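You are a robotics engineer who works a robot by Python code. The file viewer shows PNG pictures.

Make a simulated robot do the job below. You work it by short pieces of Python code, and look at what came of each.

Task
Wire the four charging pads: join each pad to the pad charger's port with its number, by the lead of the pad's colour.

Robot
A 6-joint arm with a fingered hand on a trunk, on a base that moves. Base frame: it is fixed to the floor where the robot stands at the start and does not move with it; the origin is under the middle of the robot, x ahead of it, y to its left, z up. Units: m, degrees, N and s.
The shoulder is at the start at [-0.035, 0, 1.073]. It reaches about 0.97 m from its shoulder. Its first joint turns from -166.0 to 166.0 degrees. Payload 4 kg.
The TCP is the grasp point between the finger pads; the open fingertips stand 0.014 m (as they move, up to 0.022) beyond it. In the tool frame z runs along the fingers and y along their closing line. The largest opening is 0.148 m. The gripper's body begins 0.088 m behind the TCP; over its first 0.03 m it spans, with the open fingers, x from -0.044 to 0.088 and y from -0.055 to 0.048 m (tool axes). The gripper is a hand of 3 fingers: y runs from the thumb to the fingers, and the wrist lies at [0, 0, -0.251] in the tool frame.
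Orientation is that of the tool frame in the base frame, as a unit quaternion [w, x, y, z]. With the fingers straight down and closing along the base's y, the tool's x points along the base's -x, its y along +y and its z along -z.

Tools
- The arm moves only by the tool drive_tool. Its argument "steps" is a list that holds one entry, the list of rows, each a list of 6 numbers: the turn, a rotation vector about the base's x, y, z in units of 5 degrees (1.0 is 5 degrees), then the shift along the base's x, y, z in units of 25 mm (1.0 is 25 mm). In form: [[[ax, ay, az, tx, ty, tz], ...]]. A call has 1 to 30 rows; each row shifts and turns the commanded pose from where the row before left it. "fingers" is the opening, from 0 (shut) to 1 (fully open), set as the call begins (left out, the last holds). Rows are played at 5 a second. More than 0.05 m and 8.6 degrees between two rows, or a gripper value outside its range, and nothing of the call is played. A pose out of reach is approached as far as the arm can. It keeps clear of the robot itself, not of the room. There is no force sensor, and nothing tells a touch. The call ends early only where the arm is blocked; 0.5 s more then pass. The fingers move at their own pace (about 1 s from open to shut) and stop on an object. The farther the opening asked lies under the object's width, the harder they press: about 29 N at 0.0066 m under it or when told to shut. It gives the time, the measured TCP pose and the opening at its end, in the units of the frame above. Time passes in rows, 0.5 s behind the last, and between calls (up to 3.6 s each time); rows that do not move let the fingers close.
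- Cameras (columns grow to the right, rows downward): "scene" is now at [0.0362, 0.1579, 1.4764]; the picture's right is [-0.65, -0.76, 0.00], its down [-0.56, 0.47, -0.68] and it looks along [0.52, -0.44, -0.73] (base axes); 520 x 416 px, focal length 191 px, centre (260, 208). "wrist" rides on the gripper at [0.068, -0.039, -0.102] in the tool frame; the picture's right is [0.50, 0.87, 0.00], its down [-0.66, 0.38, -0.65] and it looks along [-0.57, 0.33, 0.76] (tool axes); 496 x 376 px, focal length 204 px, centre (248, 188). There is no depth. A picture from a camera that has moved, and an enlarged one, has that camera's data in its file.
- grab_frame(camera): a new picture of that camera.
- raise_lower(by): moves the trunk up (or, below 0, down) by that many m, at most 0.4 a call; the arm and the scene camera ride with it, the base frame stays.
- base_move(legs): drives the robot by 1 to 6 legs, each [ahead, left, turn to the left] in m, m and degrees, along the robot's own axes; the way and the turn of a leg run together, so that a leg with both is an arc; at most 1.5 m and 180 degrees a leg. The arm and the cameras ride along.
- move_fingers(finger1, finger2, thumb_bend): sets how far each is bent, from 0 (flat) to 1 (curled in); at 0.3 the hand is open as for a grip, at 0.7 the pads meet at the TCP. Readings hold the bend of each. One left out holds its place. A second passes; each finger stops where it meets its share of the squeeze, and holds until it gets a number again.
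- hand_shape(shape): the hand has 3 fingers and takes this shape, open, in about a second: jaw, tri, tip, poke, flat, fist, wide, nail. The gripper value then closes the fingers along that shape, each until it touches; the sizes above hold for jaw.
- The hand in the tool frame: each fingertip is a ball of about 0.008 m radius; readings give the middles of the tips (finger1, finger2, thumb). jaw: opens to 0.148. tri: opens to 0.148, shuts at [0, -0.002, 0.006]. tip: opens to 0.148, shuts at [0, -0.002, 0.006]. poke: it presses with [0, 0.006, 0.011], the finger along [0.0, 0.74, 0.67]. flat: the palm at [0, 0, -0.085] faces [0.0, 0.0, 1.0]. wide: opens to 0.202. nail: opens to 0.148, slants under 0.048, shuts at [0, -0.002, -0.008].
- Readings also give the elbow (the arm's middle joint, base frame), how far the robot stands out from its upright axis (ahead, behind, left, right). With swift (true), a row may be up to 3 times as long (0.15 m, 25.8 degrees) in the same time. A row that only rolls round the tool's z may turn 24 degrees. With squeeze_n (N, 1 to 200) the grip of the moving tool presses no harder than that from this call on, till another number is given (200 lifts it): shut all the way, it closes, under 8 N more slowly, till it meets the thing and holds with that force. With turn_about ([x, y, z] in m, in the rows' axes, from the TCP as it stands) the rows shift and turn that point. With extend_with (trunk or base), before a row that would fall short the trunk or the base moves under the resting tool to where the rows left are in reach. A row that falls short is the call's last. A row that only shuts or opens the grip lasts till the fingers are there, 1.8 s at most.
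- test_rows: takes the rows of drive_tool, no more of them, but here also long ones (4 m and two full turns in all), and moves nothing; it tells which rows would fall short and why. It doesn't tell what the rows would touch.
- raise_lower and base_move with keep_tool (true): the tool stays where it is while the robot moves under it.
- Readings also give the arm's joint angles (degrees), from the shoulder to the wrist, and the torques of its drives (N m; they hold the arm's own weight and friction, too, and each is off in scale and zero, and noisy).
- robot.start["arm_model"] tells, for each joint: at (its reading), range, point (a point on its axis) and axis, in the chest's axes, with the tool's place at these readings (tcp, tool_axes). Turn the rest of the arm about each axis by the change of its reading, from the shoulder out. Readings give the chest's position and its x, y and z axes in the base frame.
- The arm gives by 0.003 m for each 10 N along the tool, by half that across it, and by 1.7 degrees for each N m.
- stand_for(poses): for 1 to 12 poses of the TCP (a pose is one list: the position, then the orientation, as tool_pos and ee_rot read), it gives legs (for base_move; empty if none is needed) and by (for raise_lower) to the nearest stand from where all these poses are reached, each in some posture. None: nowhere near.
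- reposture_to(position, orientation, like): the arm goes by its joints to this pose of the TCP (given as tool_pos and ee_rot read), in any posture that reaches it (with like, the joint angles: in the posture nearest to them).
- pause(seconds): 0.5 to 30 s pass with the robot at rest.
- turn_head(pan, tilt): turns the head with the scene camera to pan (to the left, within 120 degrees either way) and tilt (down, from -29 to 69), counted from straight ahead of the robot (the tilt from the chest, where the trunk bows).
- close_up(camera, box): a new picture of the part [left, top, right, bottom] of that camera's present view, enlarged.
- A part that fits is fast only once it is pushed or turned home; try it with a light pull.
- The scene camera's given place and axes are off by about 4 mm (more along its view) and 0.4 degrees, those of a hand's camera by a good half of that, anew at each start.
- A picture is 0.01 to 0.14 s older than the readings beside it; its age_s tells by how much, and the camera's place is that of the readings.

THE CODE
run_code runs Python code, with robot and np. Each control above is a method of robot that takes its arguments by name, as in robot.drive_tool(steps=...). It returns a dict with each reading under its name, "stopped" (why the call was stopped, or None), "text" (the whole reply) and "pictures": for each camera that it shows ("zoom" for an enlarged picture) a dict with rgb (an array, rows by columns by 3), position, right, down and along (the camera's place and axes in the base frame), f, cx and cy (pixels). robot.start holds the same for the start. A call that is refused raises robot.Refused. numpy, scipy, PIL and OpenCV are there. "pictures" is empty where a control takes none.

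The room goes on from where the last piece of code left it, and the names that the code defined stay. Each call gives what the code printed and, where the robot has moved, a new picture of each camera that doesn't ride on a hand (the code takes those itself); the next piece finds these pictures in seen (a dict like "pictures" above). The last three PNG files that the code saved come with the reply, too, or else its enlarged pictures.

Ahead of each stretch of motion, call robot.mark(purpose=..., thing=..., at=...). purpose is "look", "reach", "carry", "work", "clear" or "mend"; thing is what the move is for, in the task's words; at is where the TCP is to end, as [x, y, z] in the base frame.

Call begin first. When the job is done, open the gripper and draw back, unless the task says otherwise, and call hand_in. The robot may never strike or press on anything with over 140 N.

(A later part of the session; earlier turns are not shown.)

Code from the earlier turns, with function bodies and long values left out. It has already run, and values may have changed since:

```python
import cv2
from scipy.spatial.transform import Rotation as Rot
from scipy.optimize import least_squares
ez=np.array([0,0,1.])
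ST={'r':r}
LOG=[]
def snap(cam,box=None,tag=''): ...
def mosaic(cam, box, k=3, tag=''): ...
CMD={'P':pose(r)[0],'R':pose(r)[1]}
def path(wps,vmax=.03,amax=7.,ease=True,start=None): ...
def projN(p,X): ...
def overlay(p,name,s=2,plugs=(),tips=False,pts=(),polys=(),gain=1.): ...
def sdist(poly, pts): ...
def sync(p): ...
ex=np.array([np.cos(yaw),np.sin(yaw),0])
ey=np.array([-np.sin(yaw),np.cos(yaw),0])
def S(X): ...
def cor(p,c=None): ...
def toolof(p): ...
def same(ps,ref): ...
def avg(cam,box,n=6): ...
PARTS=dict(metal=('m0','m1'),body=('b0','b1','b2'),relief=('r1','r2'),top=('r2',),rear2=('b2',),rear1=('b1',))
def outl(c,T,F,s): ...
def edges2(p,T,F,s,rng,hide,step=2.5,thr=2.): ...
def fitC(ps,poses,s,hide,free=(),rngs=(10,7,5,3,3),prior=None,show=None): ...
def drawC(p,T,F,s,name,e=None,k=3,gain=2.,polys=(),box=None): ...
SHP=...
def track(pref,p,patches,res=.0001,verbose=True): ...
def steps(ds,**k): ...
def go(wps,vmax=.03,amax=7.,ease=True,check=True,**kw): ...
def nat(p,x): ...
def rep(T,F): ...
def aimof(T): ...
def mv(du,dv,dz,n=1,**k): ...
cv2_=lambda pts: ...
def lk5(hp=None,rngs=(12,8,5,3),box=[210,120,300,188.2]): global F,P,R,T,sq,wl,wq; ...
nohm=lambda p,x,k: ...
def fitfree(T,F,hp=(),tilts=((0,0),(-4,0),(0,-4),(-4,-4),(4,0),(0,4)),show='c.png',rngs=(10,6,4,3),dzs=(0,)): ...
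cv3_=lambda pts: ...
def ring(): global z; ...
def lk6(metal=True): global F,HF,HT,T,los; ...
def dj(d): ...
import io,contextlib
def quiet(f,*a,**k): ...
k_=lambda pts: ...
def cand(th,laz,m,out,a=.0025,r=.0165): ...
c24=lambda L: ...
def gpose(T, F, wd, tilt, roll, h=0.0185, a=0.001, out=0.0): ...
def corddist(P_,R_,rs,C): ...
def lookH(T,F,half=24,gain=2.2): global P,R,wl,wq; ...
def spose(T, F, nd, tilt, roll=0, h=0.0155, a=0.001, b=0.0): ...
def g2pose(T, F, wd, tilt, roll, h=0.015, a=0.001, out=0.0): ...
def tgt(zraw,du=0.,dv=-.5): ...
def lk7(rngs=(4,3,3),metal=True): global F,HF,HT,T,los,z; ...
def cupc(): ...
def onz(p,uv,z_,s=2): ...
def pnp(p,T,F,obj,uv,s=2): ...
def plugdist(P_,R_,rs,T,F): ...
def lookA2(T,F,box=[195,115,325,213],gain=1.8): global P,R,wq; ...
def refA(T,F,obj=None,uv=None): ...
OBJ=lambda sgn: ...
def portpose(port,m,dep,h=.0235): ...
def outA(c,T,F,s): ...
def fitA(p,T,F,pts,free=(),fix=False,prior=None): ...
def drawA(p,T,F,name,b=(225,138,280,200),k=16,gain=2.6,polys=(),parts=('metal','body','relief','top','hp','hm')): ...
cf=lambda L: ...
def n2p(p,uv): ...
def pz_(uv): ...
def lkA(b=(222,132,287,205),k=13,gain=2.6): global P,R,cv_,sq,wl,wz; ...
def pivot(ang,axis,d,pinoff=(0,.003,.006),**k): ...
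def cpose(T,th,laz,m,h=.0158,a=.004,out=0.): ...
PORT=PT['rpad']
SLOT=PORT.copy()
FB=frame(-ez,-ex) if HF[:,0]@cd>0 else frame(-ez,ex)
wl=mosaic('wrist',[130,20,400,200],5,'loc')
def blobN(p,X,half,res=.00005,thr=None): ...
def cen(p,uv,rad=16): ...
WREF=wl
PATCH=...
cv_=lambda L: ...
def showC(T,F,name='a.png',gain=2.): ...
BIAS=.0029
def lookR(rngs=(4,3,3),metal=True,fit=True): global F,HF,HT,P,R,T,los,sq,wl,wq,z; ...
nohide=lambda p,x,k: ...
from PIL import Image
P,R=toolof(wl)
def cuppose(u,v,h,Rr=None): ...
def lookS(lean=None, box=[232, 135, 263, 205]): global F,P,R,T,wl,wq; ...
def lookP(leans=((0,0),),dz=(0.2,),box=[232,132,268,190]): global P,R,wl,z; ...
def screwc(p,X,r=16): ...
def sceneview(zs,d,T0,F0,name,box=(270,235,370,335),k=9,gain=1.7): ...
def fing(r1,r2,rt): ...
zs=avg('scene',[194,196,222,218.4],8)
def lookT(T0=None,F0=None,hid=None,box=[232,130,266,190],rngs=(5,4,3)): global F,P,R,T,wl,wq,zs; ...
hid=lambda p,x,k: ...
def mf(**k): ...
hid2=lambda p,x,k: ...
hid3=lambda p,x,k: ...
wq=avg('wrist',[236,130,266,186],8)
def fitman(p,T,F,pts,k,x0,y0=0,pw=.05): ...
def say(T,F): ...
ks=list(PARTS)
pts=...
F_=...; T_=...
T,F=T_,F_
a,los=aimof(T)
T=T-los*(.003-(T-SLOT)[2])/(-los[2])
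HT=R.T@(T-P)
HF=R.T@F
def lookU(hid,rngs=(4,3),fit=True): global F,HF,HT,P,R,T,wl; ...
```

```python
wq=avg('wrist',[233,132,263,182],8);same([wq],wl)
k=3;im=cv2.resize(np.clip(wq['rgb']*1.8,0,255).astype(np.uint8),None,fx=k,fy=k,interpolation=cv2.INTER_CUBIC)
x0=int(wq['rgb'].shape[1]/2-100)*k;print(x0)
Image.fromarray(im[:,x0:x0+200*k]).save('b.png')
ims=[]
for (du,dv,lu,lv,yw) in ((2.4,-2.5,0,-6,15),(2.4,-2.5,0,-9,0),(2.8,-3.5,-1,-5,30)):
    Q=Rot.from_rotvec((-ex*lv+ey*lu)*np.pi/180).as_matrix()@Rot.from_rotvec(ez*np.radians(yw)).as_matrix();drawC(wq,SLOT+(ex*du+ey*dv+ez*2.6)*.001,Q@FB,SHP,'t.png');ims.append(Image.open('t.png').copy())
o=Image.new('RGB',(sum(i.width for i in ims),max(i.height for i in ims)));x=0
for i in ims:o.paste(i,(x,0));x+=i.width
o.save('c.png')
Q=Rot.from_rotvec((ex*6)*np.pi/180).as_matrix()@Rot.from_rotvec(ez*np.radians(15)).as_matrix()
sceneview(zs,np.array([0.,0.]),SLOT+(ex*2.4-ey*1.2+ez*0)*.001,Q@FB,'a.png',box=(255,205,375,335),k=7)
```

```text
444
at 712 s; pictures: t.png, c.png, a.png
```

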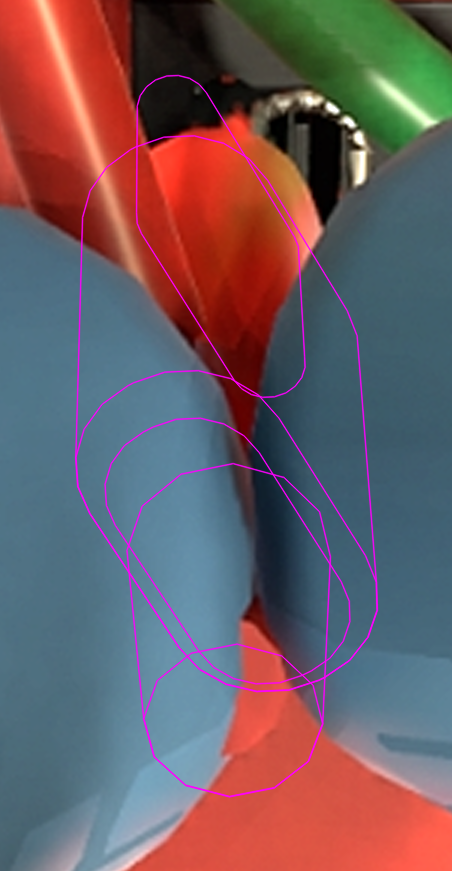

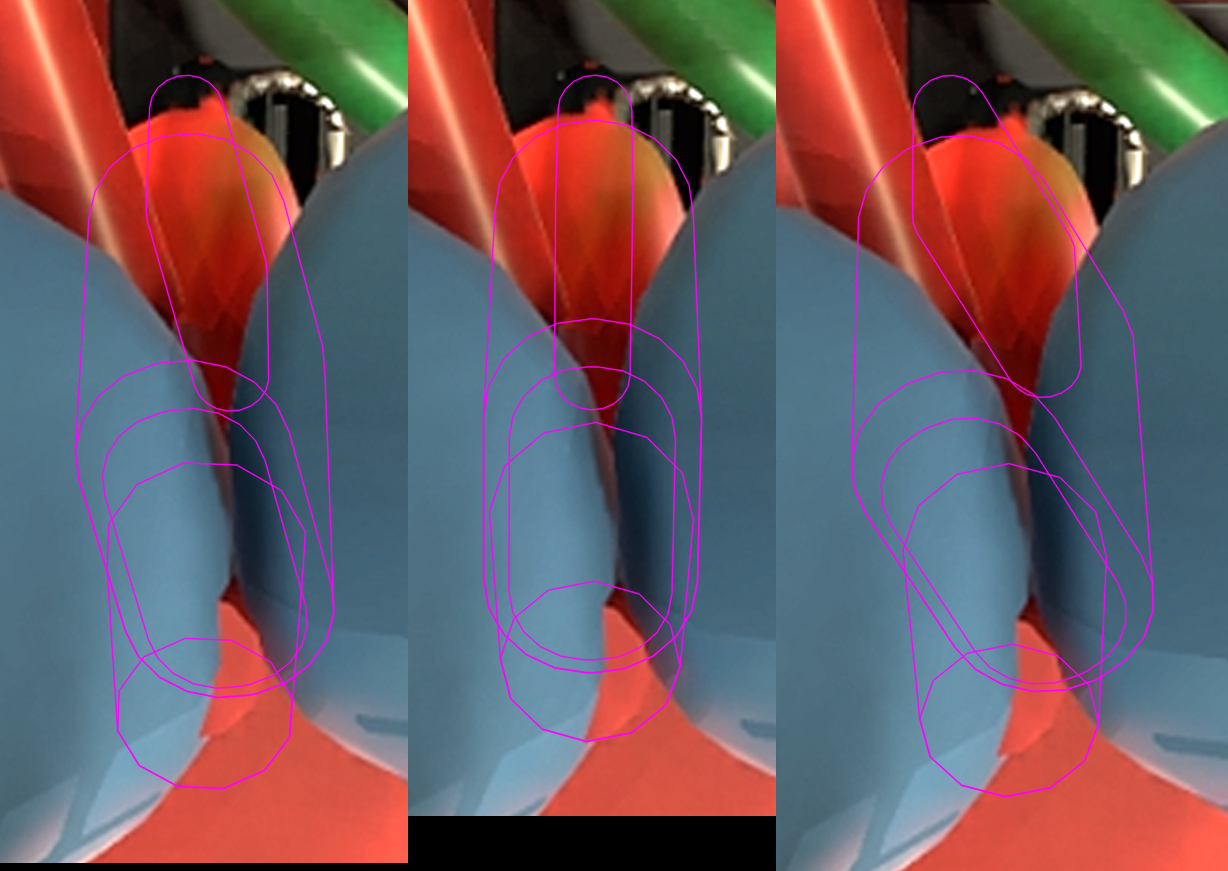

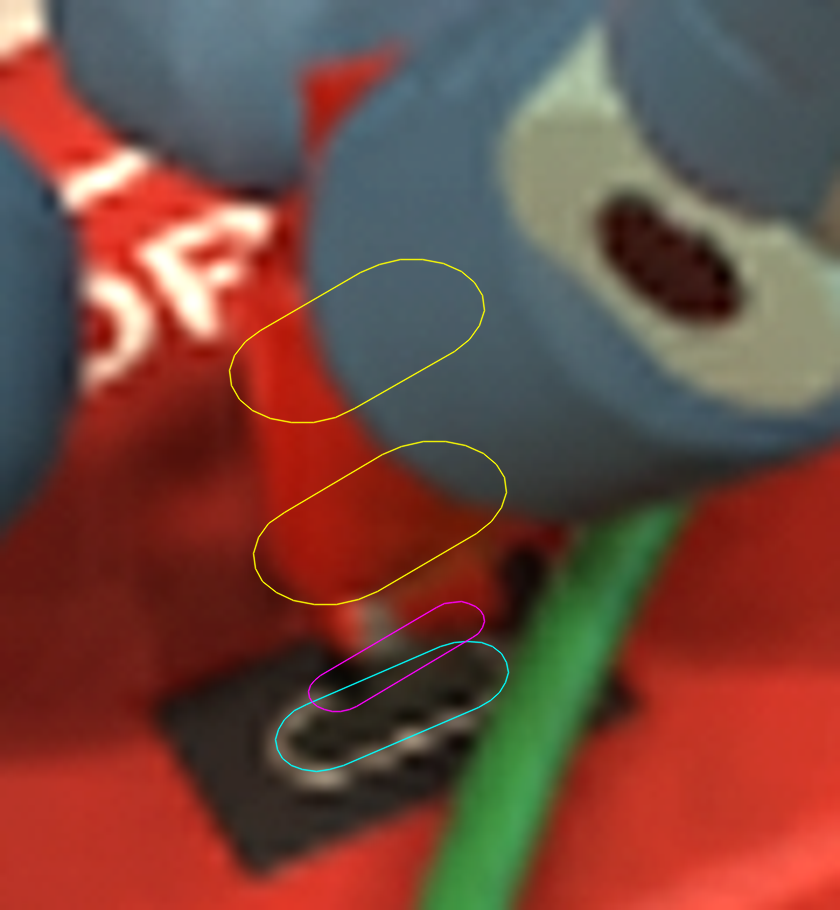

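```python
robot.mark(purpose="mend",thing="take the red lead's small plug by its body again",at=[float(x) for x in SLOT+(ex*2.3-ey*2+ez*21.5)*.001])
steps([(ey*.3-ez*5)*.001],fingers=.07,squeeze_n=6)
hid4=lambda p,x,k:((nat(p,x)[:,0]<245)&(nat(p,x)[:,1]<172))|(k=='metal')
lookT(SLOT+(ex*2.3-ey*3+ez*2.4)*.001,Rot.from_rotvec(ez*np.radians(13)).as_matrix()@FB,hid=hid4,box=[230,130,266,192])
```

```text
None t 712.7 [0.7532, -0.1206, 0.854] tq [0.1, -19.33, 0.16, -4.39, 0.09, 0.48, 0.03] tips [[0.0118, 0.0057, 0.0058], [-0.0117, 0.0066, 0.0052], [-0.0006, -0.0156, 0.0057]]
marks ['rs1', 'rs2', 'gs1', 'three'] tq [-19.33, -4.39] tcp [ 3.05 -1.85 27.57] tips [[-7.6, -9.4, 21.8], [2.9, 11.6, 22.4], [17.0, -8.9, 21.9]]
score 60
tip cam,thin,down [-0.93  0.72 29.13] tilt to cam, to f1 [-0.3 -3.1] roll -17.7 tips [[5.1, 10.9, -23.9], [-11.4, -5.9, -23.8], [12.5, -12.6, -22.7]]
raw [ 2.33 -0.97 -1.57] true [ 2.31  0.53 -4.05] aim [ 2.34 -1.92  0.  ] lean [-3.1 -0.2] yaw 18.8
at 713 s; pictures: scene, c.png, b.png, a.png
```

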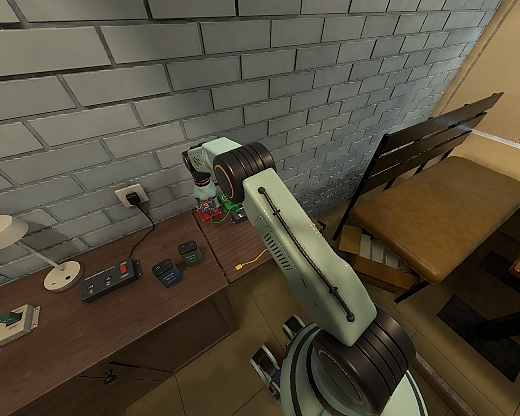

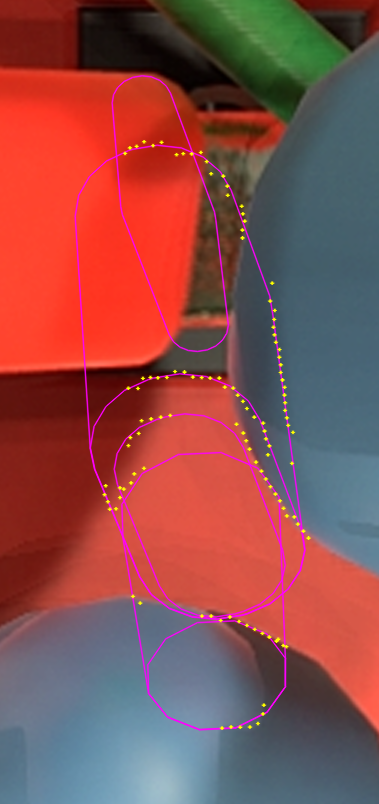

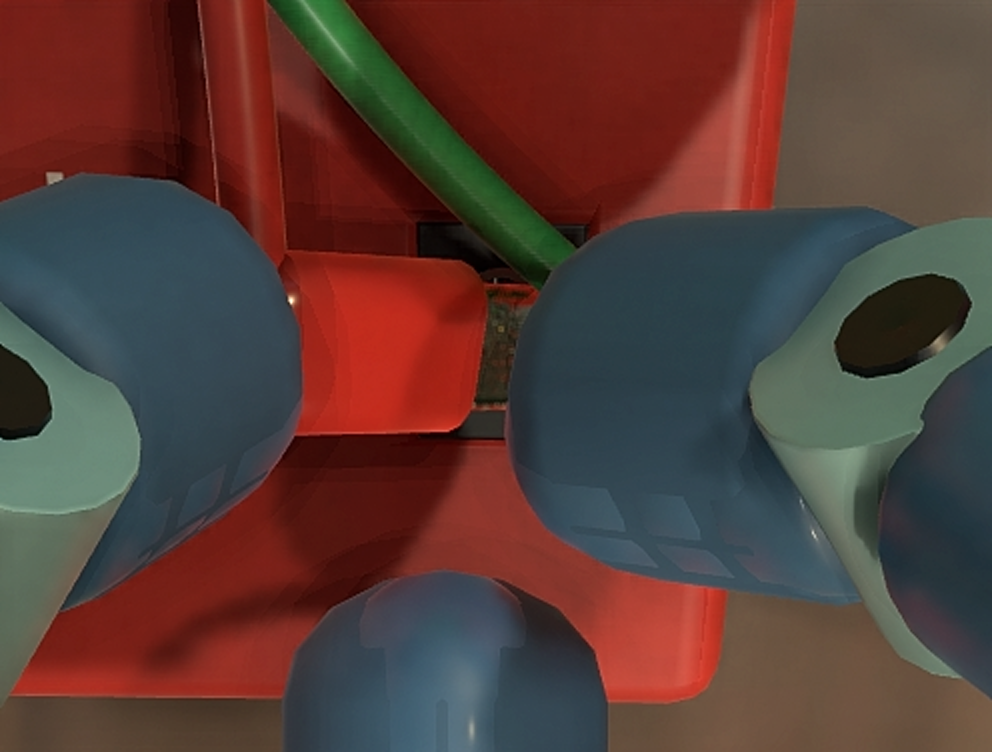

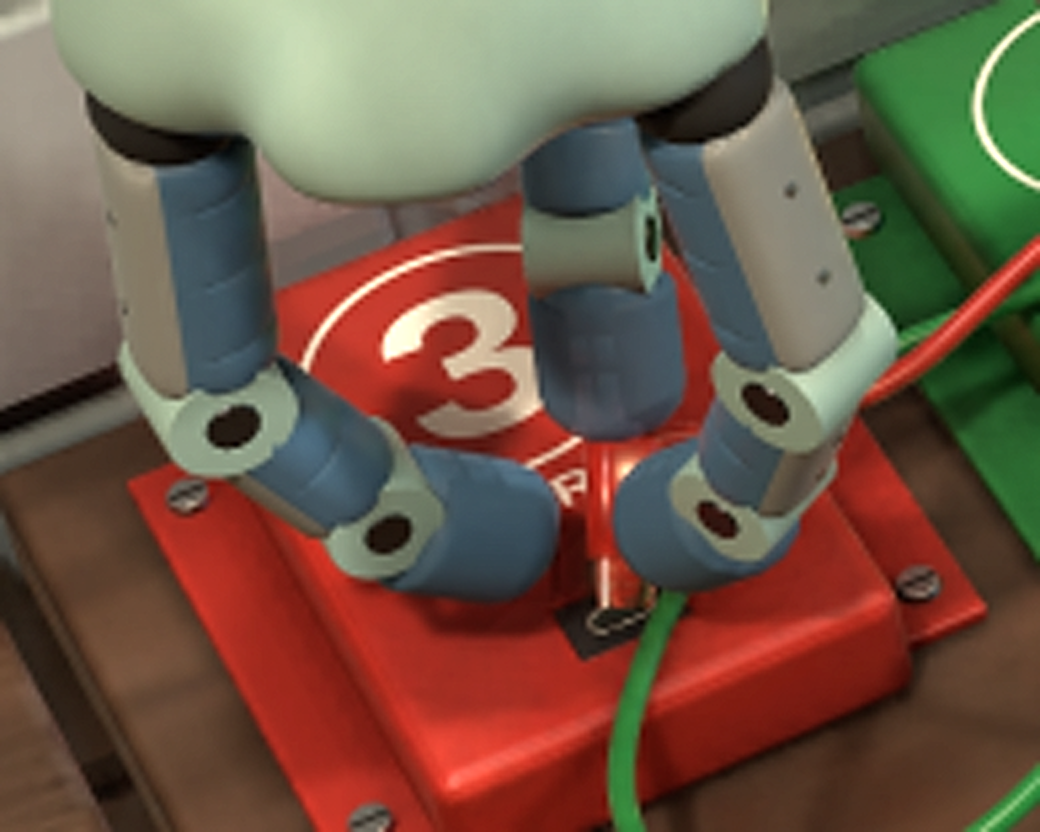

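```python
r=robot.pause(seconds=.5);ST['r']=r;print(r['t'],r['bend'],r['fingertips'],r['joint torques'])
for i in range(4): snap('wrist');LOG.pop()
wl=mosaic('wrist',[130,20,400,200],5,'loc')
with contextlib.redirect_stdout(io.StringIO()): ob=track(WREF,wl,PATCH)
P,R=toolof(wl);print([o[0] for o in ob],(S(P-SLOT)*1000).round(2),[(S(P+R@t_-SLOT)*1000).round(1).tolist() for t_ in wl['tips']])
wq=avg('wrist',[228,130,260,154.3],8);same([wq],wl)
Image.fromarray(cv2.resize(np.clip(wq['rgb']*1.6,0,255).astype(np.uint8),None,fx=2,fy=2,interpolation=cv2.INTER_CUBIC)).save('b.png')
zs=avg('scene',[194,196,222,218.4],8)
Q=Rot.from_rotvec(ey*np.radians(50)).as_matrix()
sceneview(zs,np.array([0.,0.]),SLOT+(ex*-.5-ey*0+ez*0)*.001,Q@FB,'a.png',box=(255,195,375,335),k=7)
drawC(wq,SLOT+(ex*-.5-ey*1.4+ez*2.6)*.001,Q@FB,SHP,'c.png')
```

```text
713.6 [0.67, 0.67, 0.67] [[0.0118, 0.0057, 0.0058], [-0.0117, 0.0066, 0.0052], [-0.0005, -0.0152, 0.0064]] [0.17, -21.08, 0.05, -4.52, 0.23, 0.69, 0.05]
['rs1', 'rs2', 'gs1', 'three', 'rt'] [ 3.56 -2.11 28.93] [[-7.1, -9.7, 23.1], [3.5, 11.3, 23.7], [17.1, -9.0, 22.5]]
at 715 s; pictures: scene, b.png, a.png, c.png
```

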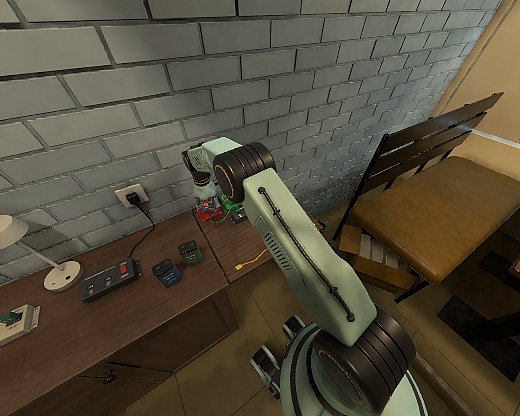

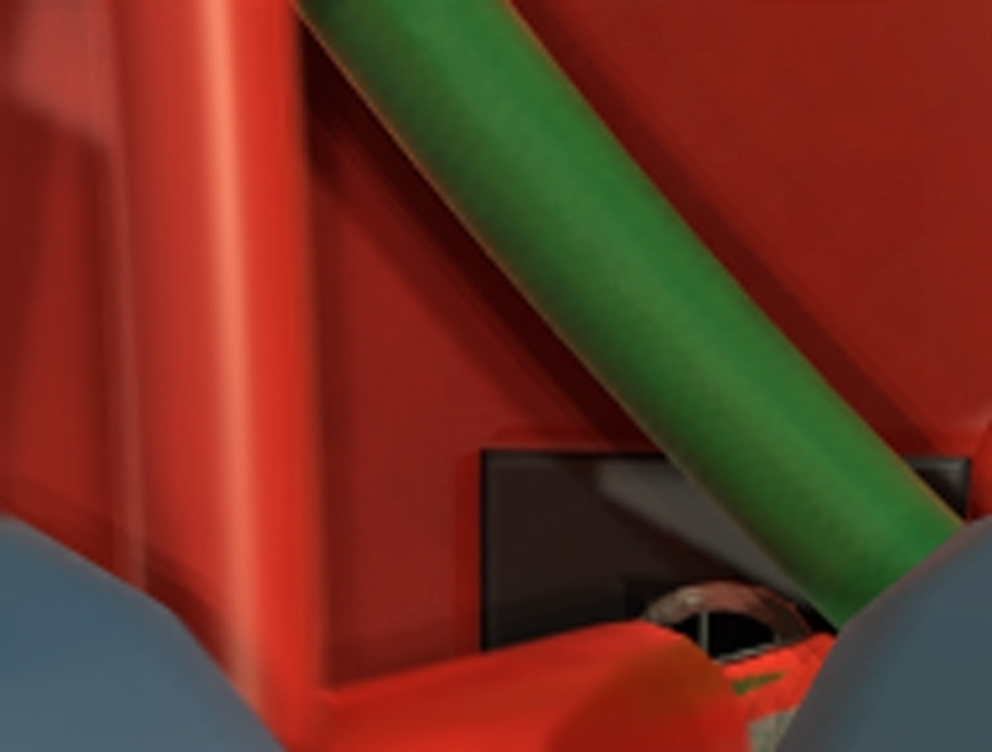

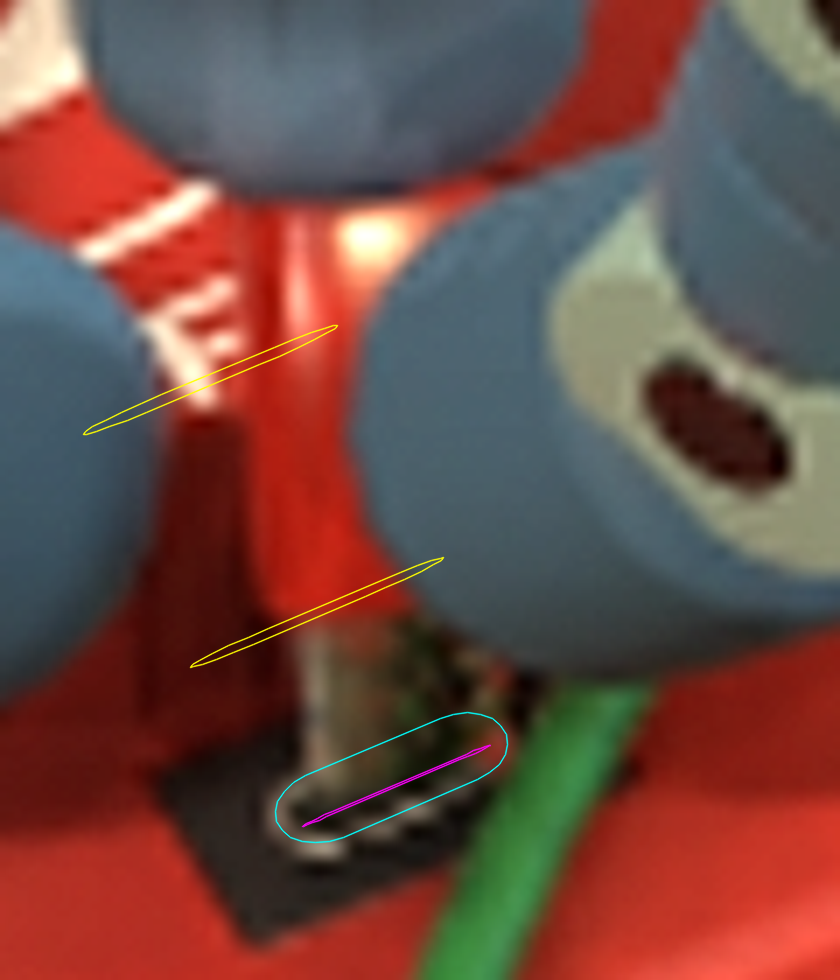

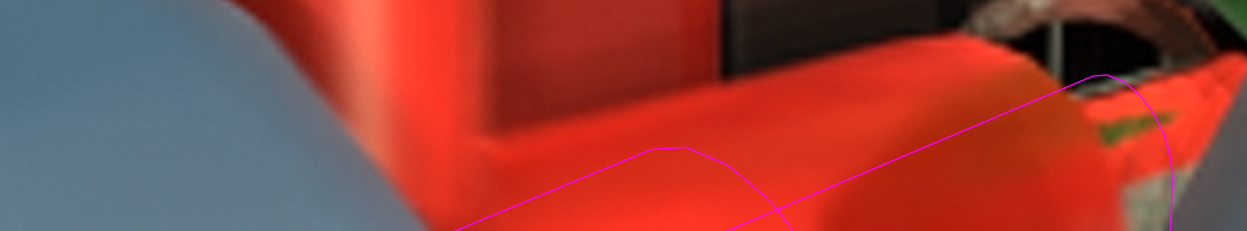

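```python
wl=mosaic('wrist',[130,20,400,200],5,'loc')
with contextlib.redirect_stdout(io.StringIO()): ob=track(WREF,wl,PATCH)
P,R=toolof(wl);print([o[0] for o in ob],(S(P-SLOT)*1000).round(2),[(S(P+R@t_-SLOT)*1000).round(1).tolist() for t_ in wl['tips']])
wq=avg('wrist',[222,135,266,168.4],8);same([wq],wl)
Image.fromarray(cv2.resize(np.clip(wq['rgb']*1.6,0,255).astype(np.uint8),None,fx=2,fy=2,interpolation=cv2.INTER_CUBIC)).save('b.png')
zs=avg('scene',[194,196,222,218.4],8);overlay(zs,'a.png',2,gain=1.5);overlay(wl,'c.png',1,gain=1.3)
```

```text
['rs1', 'rs2', 'gs1', 'three', 'rt'] [ 3.39 -1.92 28.8 ] [[-7.3, -9.5, 23.0], [3.3, 11.5, 23.6], [16.9, -8.8, 22.4]]
at 715 s; pictures: b.png, a.png, c.png
```

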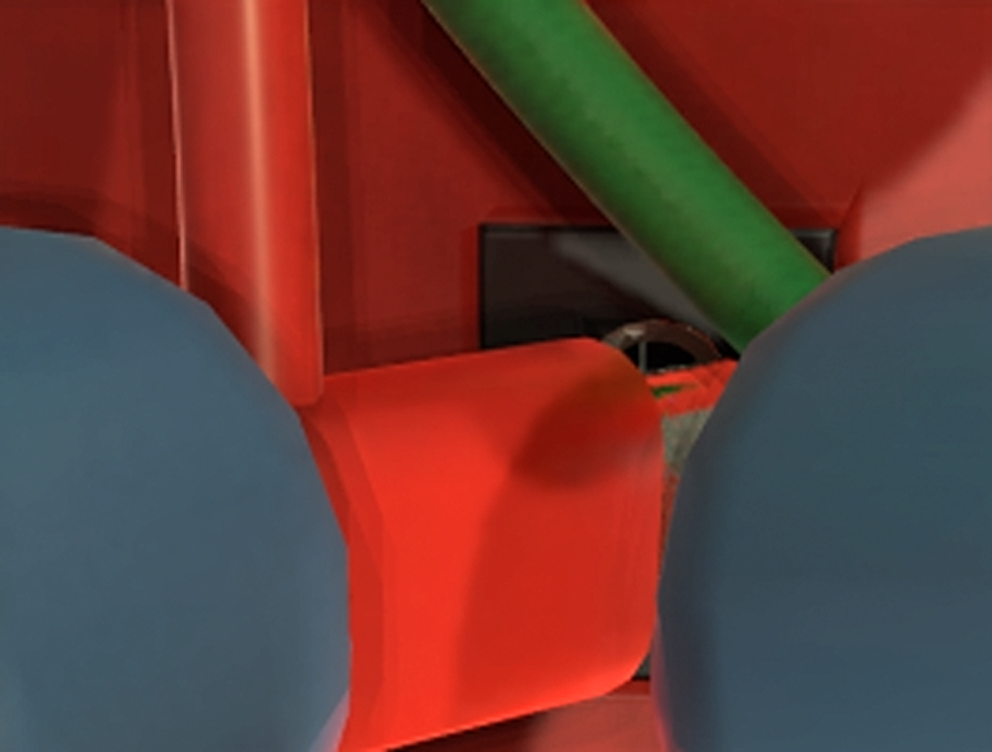

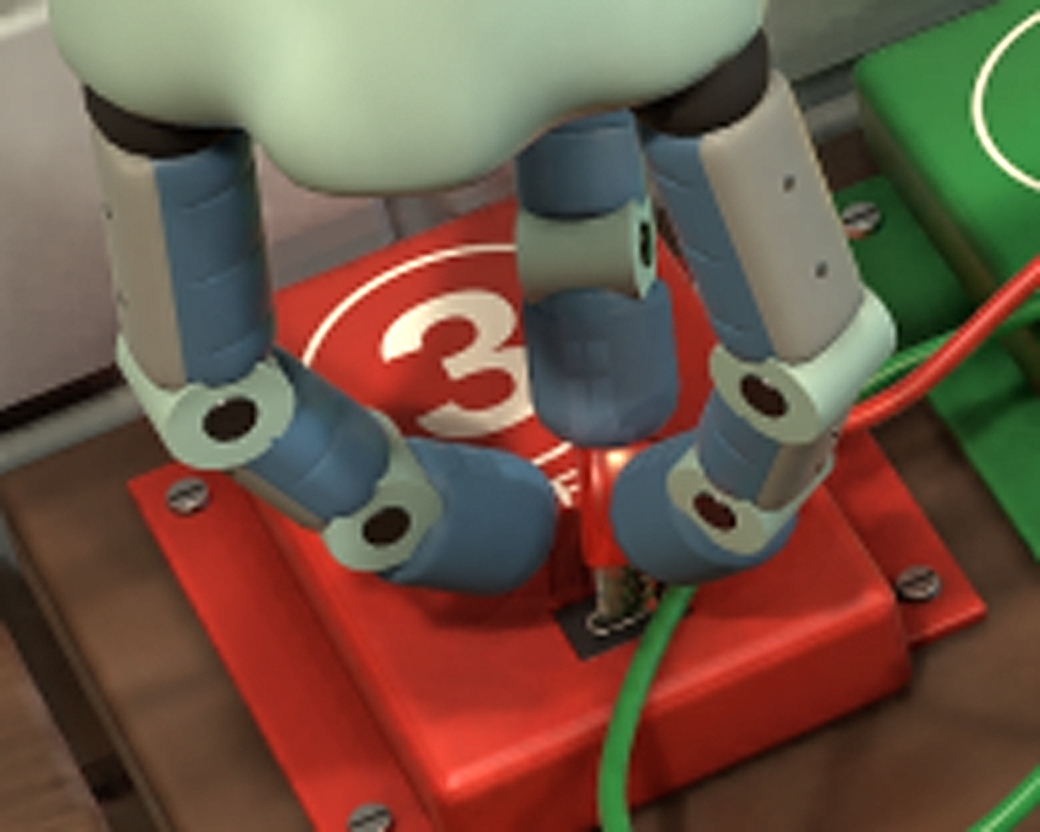

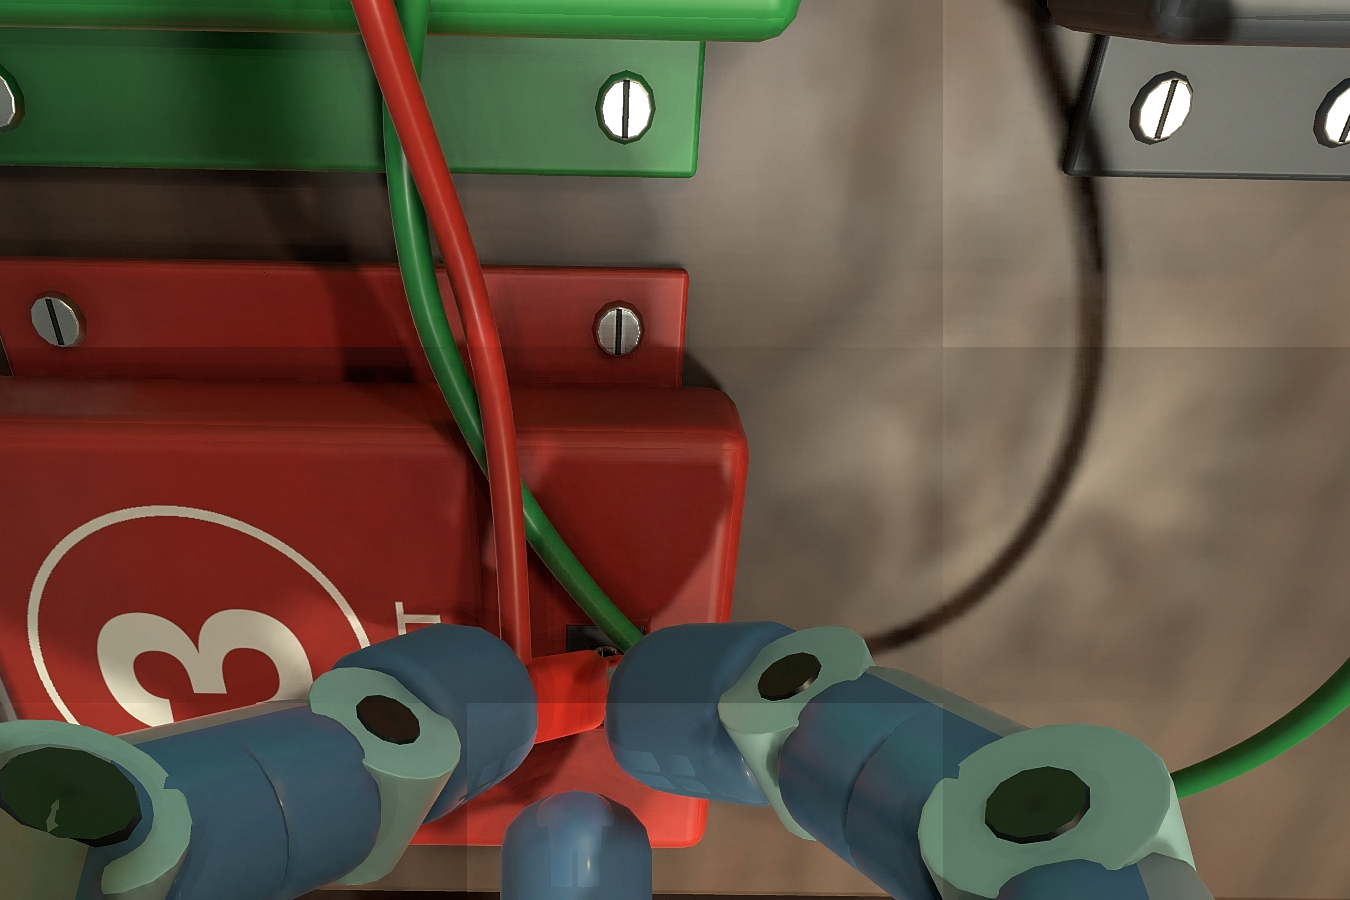

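```python
pts={'body':[(330,376),(450,357),(580,337),(620,352),(650,390),(664,430),(662,560),(650,655),(620,690),(500,722),(385,750)],
 'metal':[(660,374),(700,367),(730,362)],
 'rear1':[(345,410),(372,470),(385,540),(384,650),(382,730)]}
Q=Rot.from_rotvec(ey*np.radians(32)+ex*np.radians(8)).as_matrix()
T_,F_=fitman(wq,SLOT+(ex*-.5-ey*1.4+ez*2.6)*.001,Q@FB,pts,2,0);say(T_,F_)
hid5=lambda p,x,k:(nat(p,x)[:,0]<238.2)|(nat(p,x)[:,0]>251.6)|(nat(p,x)[:,1]>168)|(k=='relief')|(k=='top')
(po,),_=fitC([wq],[(T_,F_)],SHP,hid5,rngs=(4,3,3));T,F=po;say(T,F);rep(T,F)
im=cv2.resize(np.clip(wq['rgb']*1.6,0,255).astype(np.uint8),None,fx=2,fy=2,interpolation=cv2.INTER_CUBIC)
for k_,H in outl(cor(wq),T,F,SHP).items(): cv2.polylines(im,[np.round(H*2).astype(np.int32)],True,(255,0,255),1,cv2.LINE_AA)
Image.fromarray(im).save('b.png')
a,los=aimof(T);sceneview(zs,np.array([0.,0.]),T+los*BIAS,F,'a.png',box=(255,195,375,335),k=7)
print('axes',S(F[:,0]).round(3),S(F[:,1]).round(3),S(F[:,2]).round(3))
```

```text
rms 1.81
raw [-1.86  0.49  0.44] true [-1.96  2.01 -2.02] aim [-1.88  0.76  0.  ] lean [ 31.1 -19.3] yaw 9.9
med res 0.31 n 216 {}
raw [-1.51 -0.43  2.1 ] true [-1.61  1.09 -0.36] aim [-1.6   0.87  0.  ] lean [ 30.2 -19.9] yaw 6.5
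tip cam,thin,down [-1.64  4.93 26.69] tilt to cam, to f1 [-20.6  29.9] roll 1.3 tips [[-0.2, 16.9, -16.3], [-19.7, 3.7, -15.0], [-0.7, -4.1, -28.4]]
axes [-0.003 -0.913 -0.408] [-0.85  -0.212  0.482] [-0.527  0.348 -0.776]
at 715 s; pictures: b.png, a.png
```

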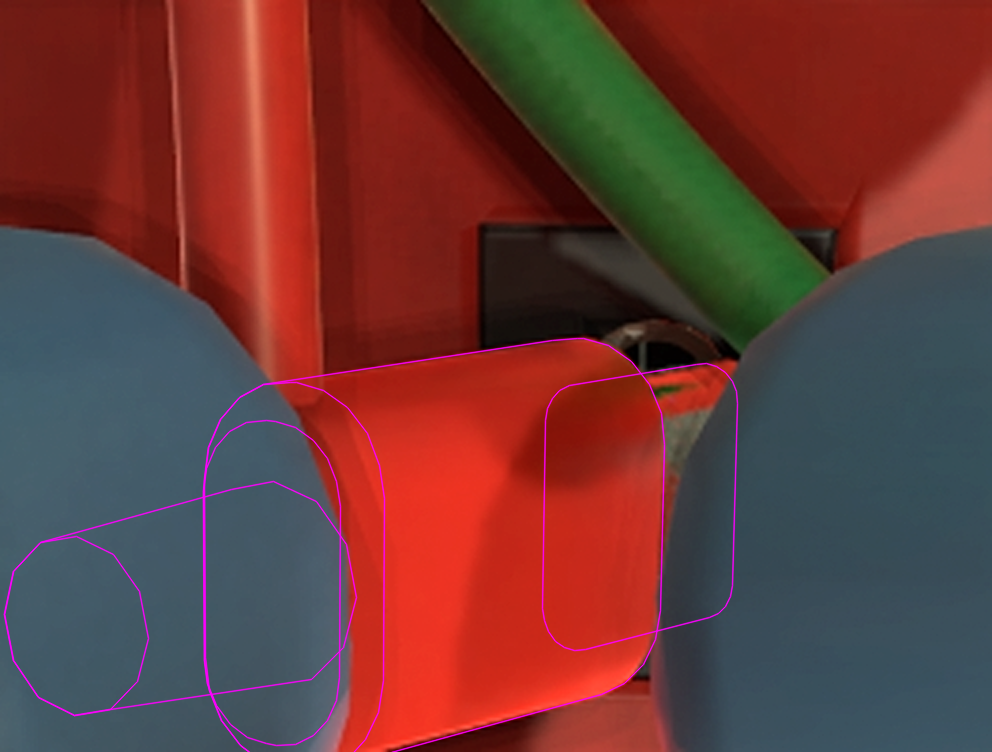

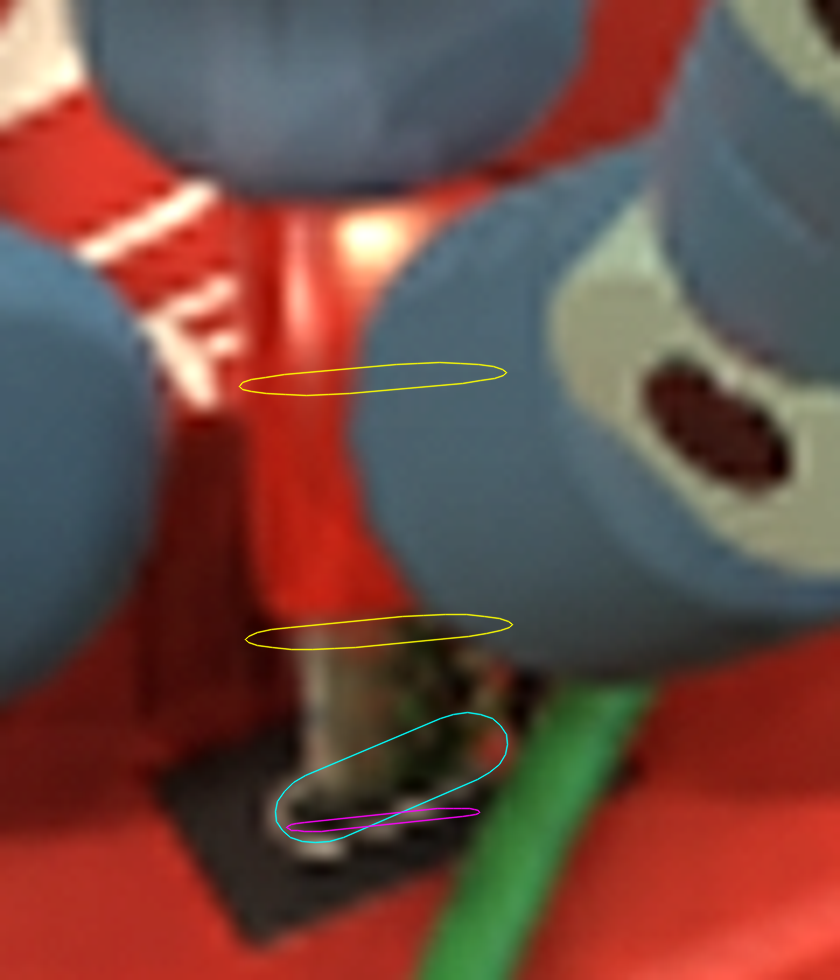

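```python
def rv(ax,d): return Rot.from_rotvec(np.array(ax)*np.radians(d)).as_matrix()
def Fof(al,be): return rv(ex,al)@rv(ey,be)@FB
def abof(F):
    x=S(F[:,0]);zz=S(-F[:,2]);return np.degrees(np.arctan2(-x[2],-x[1])),np.degrees(np.arcsin(zz[0])),np.degrees(np.arcsin(x[0]))
print(abof(F),S(Fof(24,31.8)[:,2]).round(3),S(FB[:,0]).round(2),S(FB[:,1]).round(2))
R0s=R.copy();TH=np.array([-.0005,-.0152,.0062]);AL0,BE0=24.,31.8
def corner(be): return SLOT+(ex*np.interp(be,[0,32],[.1,-1.25])-ey*3.2+ez*np.interp(be,[0,6,32],[-2.8,-2.4,-1.25]))*.001
def thumbpose(al,be,ru,rvv,dz=0):
    F_=Fof(al,be);T_=corner(be)-F_[:,0]*.00405
    db=np.radians(BE0-be-ru+1);da=np.radians(AL0-al-rvv)
    c=T_+F_@np.array([-1+7.3*da,-3.0-7.3*np.sin(db),-22.8-7.3*np.cos(db)])*.001+ez*dz*.001
    Rr=rv(ex,-rvv)@rv(ey,-ru)@R0s
    return c-Rr@TH,Rr
p0,_=thumbpose(AL0,BE0,0,0);print('model tcp',(S(p0-SLOT)*1000).round(2),'is',(S(P-SLOT)*1000).round(2))
for a_ in ((20,21,5,6),(18,10,10,11),(18,0,15,15),(0,0,15,18)):
    p_,R_=thumbpose(*a_);print(a_,(S(p_-SLOT)*1000).round(1),[(S(p_+R_@t_-SLOT)*1000).round(1).tolist() for t_ in wl['tips']])
off=sync(wl);print(off[0]*1000)
rows,_,_=path([(thumbpose(0,0,15,18)[0]+off[0],off[1]@thumbpose(0,0,15,18)[1])],.03,7,True);print(robot.test_rows(steps=[rows.tolist()])['text'])
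```

```text
(np.float64(24.058130417532375), np.float64(31.783101817726823), np.float64(-0.1833505194579801)) [-0.527  0.346 -0.776] [ 0. -1.  0.] [-1.  0.  0.]
model tcp [ 3.72 -1.39 28.82] is [ 3.39 -1.92 28.8 ]
(20, 21, 5, 6) [-0.5  0.1 29.3] [[-10.6, -8.2, 23.5], [-0.1, 12.9, 22.7], [13.6, -7.4, 24.9]]
(18, 10, 10, 11) [-5.   0.9 29.1] [[-14.5, -8.0, 23.1], [-4.2, 13.0, 21.5], [9.5, -6.7, 26.6]]
(18, 0, 15, 15) [-9.4  0.8 28. ] [[-18.2, -8.7, 21.8], [-8.1, 12.5, 19.6], [5.4, -6.6, 27.2]]
(0, 0, 15, 18) [-9.4  8.4 27.1] [[-18.2, -1.4, 21.5], [-8.1, 19.6, 18.1], [5.4, 1.0, 26.8]]
[ 0.4366  3.1128 -0.7436]
every row is in reach
fingertips at the last pose, as now bent (base frame): [[0.729, -0.116, 0.843], [0.743, -0.097, 0.839], [0.753, -0.117, 0.849]]
at 715 s; pictures: scene
```

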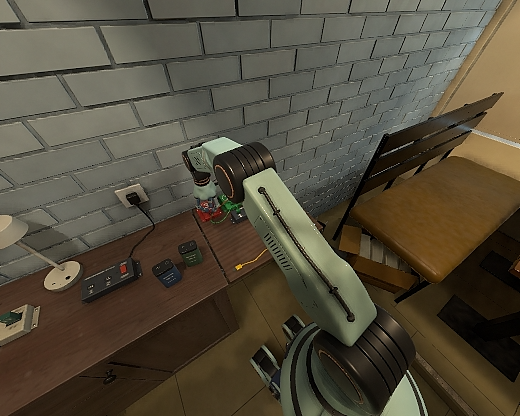

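```python
C0=(CMD['P'].copy(),CMD['R'].copy());p00=p0.copy();ADJ=np.zeros(3)
def thumbgo(*a_,**k):
    p_,R_=thumbpose(*a_);return go([(C0[0]+(p_-p00)+ADJ,R_@R0s.T@C0[1])],vmax=.0012,amax=2.,**k)
robot.mark(purpose="mend",thing="stand the red lead's small plug up into the red pad's port",at=[float(x) for x in thumbpose(0,0,15,18)[0]])
thumbgo(20,21,5,6)
def lookV(al,be,box=[220,130,268,170],hid=None):
    global wq,wl,P,R,T,F,zs
    for i in range(8): snap('wrist');LOG.pop()
    wl=mosaic('wrist',[130,20,400,200],5,'loc')
    with contextlib.redirect_stdout(io.StringIO()): ob=track(WREF,wl,PATCH)
    P,R=toolof(wl);print([o[0] for o in ob],'tq',ST['r']['joint torques'][1:4:2],'tcp',(S(P-SLOT)*1000).round(2),[(S(P+R@t_-SLOT)*1000).round(1).tolist() for t_ in wl['tips']],'r',(np.hypot(wl['tips'][:,0],wl['tips'][:,1])*1000).round(1))
    wq=avg('wrist',box,8);same([wq],wl)
    F0=Fof(al,be);T0=corner(be)-F0[:,0]*.00405;a,los=aimof(T0);T0=T0-los*.002
    # hide whatever is not red (fingers, cords)
    im=wq['rgb'].astype(float);blue=cv2.dilate((im[...,2]>im[...,0]*.9).astype(np.uint8)&(im[...,2]>45),np.ones((9,9),np.uint8))
    def hd(p,x,k):
        xi=np.clip(np.round(x).astype(int),0,[blue.shape[1]-1,blue.shape[0]-1]);o=(blue[xi[:,1],xi[:,0]]>0)|(k in('relief','top','metal'))
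        return o if hid is None else o|hid(p,x,k)
    best=None
    for da,db in ((0,0),(4,0),(-4,0),(0,4),(0,-4),(0,8),(0,-8)):
        with contextlib.redirect_stdout(io.StringIO()): (po,),_=fitC([wq],[(T0,Fof(al+da,be+db))],SHP,hd,rngs=(9,6,4,3))
        E=edges2(wq,*po,SHP,3,hd);H=outl(cor(wq),*po,SHP);sc_=sum((np.abs(sdist(H[k],E[k]))<.7).sum() for k in H if len(E[k]))
        if best is None or sc_>best[0]: best=(sc_,po,E)
    T,F=best[1];print('score',best[0]);say(T,F);a,los=aimof(T);Tt=T+los*.002
    print('al,be,yaw',np.round(abof(F),1),'near corner',(S(Tt+F[:,0]*.00405-SLOT)*1000).round(2),'far',(S(Tt-F[:,0]*.00405-SLOT)*1000).round(2),'thumb in plug',(F.T@(P+R@wl['tips'][2]-Tt)*1000).round(1))
    im=cv2.resize(np.clip(wq['rgb']*1.6,0,255).astype(np.uint8),None,fx=2,fy=2,interpolation=cv2.INTER_CUBIC)
    for k_,H in outl(cor(wq),T,F,SHP).items(): cv2.polylines(im,[np.round(H*2).astype(np.int32)],True,(255,0,255),1,cv2.LINE_AA)
    Image.fromarray(im).save('b.png')
    zs=avg('scene',[194,196,222,218.4],8);sceneview(zs,np.array([0.,0.]),Tt,F,'a.png',box=(235,185,385,345),k=6)
lookV(20,21)
```

```text
rows 5 t 716.5 pos [ 0.7486 -0.117   0.8537] err mm [ 1.8 -1.6  0.9] deg [ 0.44 -0.4   0.07] j [0.8, 44.3, 0.0, 69.4, -8.0, 52.3, -139.7] tq [0.23, -18.8, 0.3, -3.91, 0.15, 0.56, 0.03] bend [0.67, 0.67, 0.67] tips [[0.0118, 0.0057, 0.0058], [-0.0117, 0.0066, 0.0052], [0.0002, -0.0124, 0.0054]]
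['rs1', 'rs2', 'gs1', 'gs2', 'three', 'rt'] tq [-18.8, -3.91] tcp [-0.94  0.05 30.06] [[-11.0, -8.2, 24.1], [-0.6, 12.9, 23.5], [10.3, -6.5, 26.3]] r [13.1 13.4 12.4]
score 83
raw [-1.54 -0.4   2.61] true [-1.38  0.88  0.02] aim [-1.38  0.89  0.  ] lean [ 14.  -20.2] yaw 1.3
al,be,yaw [21.  14.2 -1.3] near corner [-1.52 -3.3  -0.63] far [-1.34  4.26  2.27] thumb in plug [ -2.9  -4.8 -28.4]
at 717 s; pictures: scene, b.png, a.png
```

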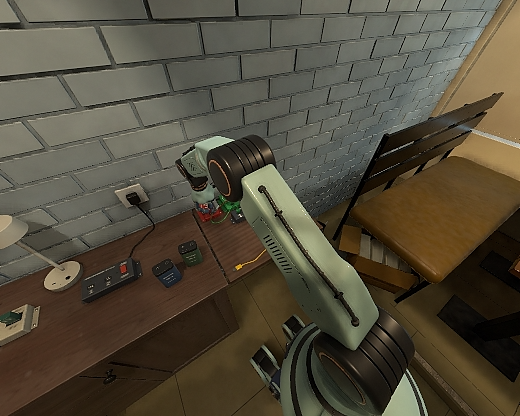

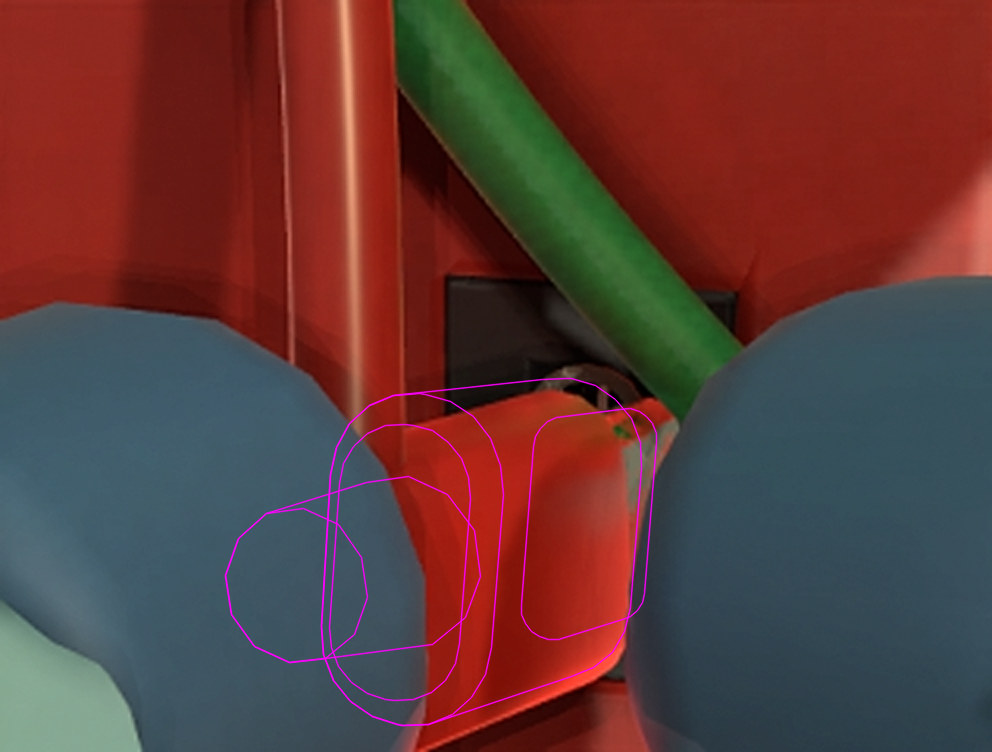

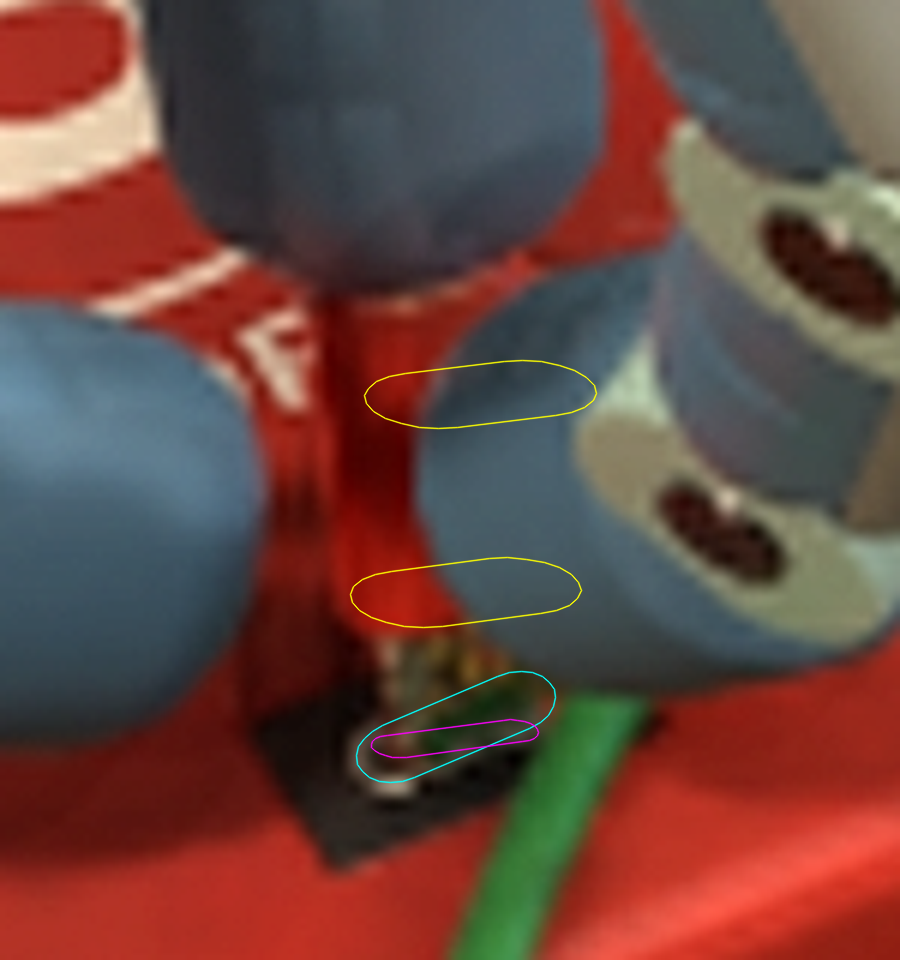

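```python
pts={'body':[(410,428),(480,410),(545,390),(580,398),(610,425),(627,470),(633,540),(628,620),(615,660),(520,703),(420,748)],
 'metal':[(615,412),(650,398)],
 'rear1':[(415,462),(443,510),(452,560),(445,700)]}
T_,F_=fitman(wq,T,F,pts,2,0);say(T_,F_)
hid5=lambda p,x,k:(x[:,0]<213)|(x[:,0]>342)|(x[:,1]>372)|((x[:,0]>312)&(x[:,1]>235))|(k=='relief')|(k=='top')
(po,),_=fitC([wq],[(T_,F_)],SHP,hid5,rngs=(3,3,2));T,F=po
def showV():
    say(T,F);a,los=aimof(T);Tt=T+los*.002
    print('al,be,yaw',np.round(abof(F),1),'near corner',(S(Tt+F[:,0]*.00405-SLOT)*1000).round(2),'far',(S(Tt-F[:,0]*.00405-SLOT)*1000).round(2),'thumb in plug',(F.T@(P+R@wl['tips'][2]-Tt)*1000).round(1))
    im=cv2.resize(np.clip(wq['rgb']*1.6,0,255).astype(np.uint8),None,fx=2,fy=2,interpolation=cv2.INTER_CUBIC)
    for k_,H in outl(cor(wq),T,F,SHP).items(): cv2.polylines(im,[np.round(H*2).astype(np.int32)],True,(255,0,255),1,cv2.LINE_AA)
    Image.fromarray(im).save('b.png');sceneview(zs,np.array([0.,0.]),Tt,F,'a.png',box=(235,185,385,345),k=6)
showV()
u_=nat(wl,projN(cor(wl),PORT));z=avg('wrist',[u_[0]-9,u_[1]-9,u_[0]+9,u_[1]+4.6],10);overlay(z,'c.png',2,gain=2.0)
```

```text
rms 1.44
raw [-2.08  1.04 -1.16] true [-1.93  2.32 -3.76] aim [-2.14  0.47  0.  ] lean [ 20.  -14.5] yaw 5.6
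med res 0.29 n 140 {}
raw [-2.19 -0.22  1.85] true [-2.04  1.06 -0.75] aim [-2.08  0.69  0.  ] lean [ 19.  -15.5] yaw 8.1
al,be,yaw [18.4 19.4  5. ] near corner [-1.73 -3.17 -1.21] far [-2.44  4.49  1.33] thumb in plug [ -0.4  -2.7 -29.8]
at 717 s; pictures: b.png, a.png, c.png
```

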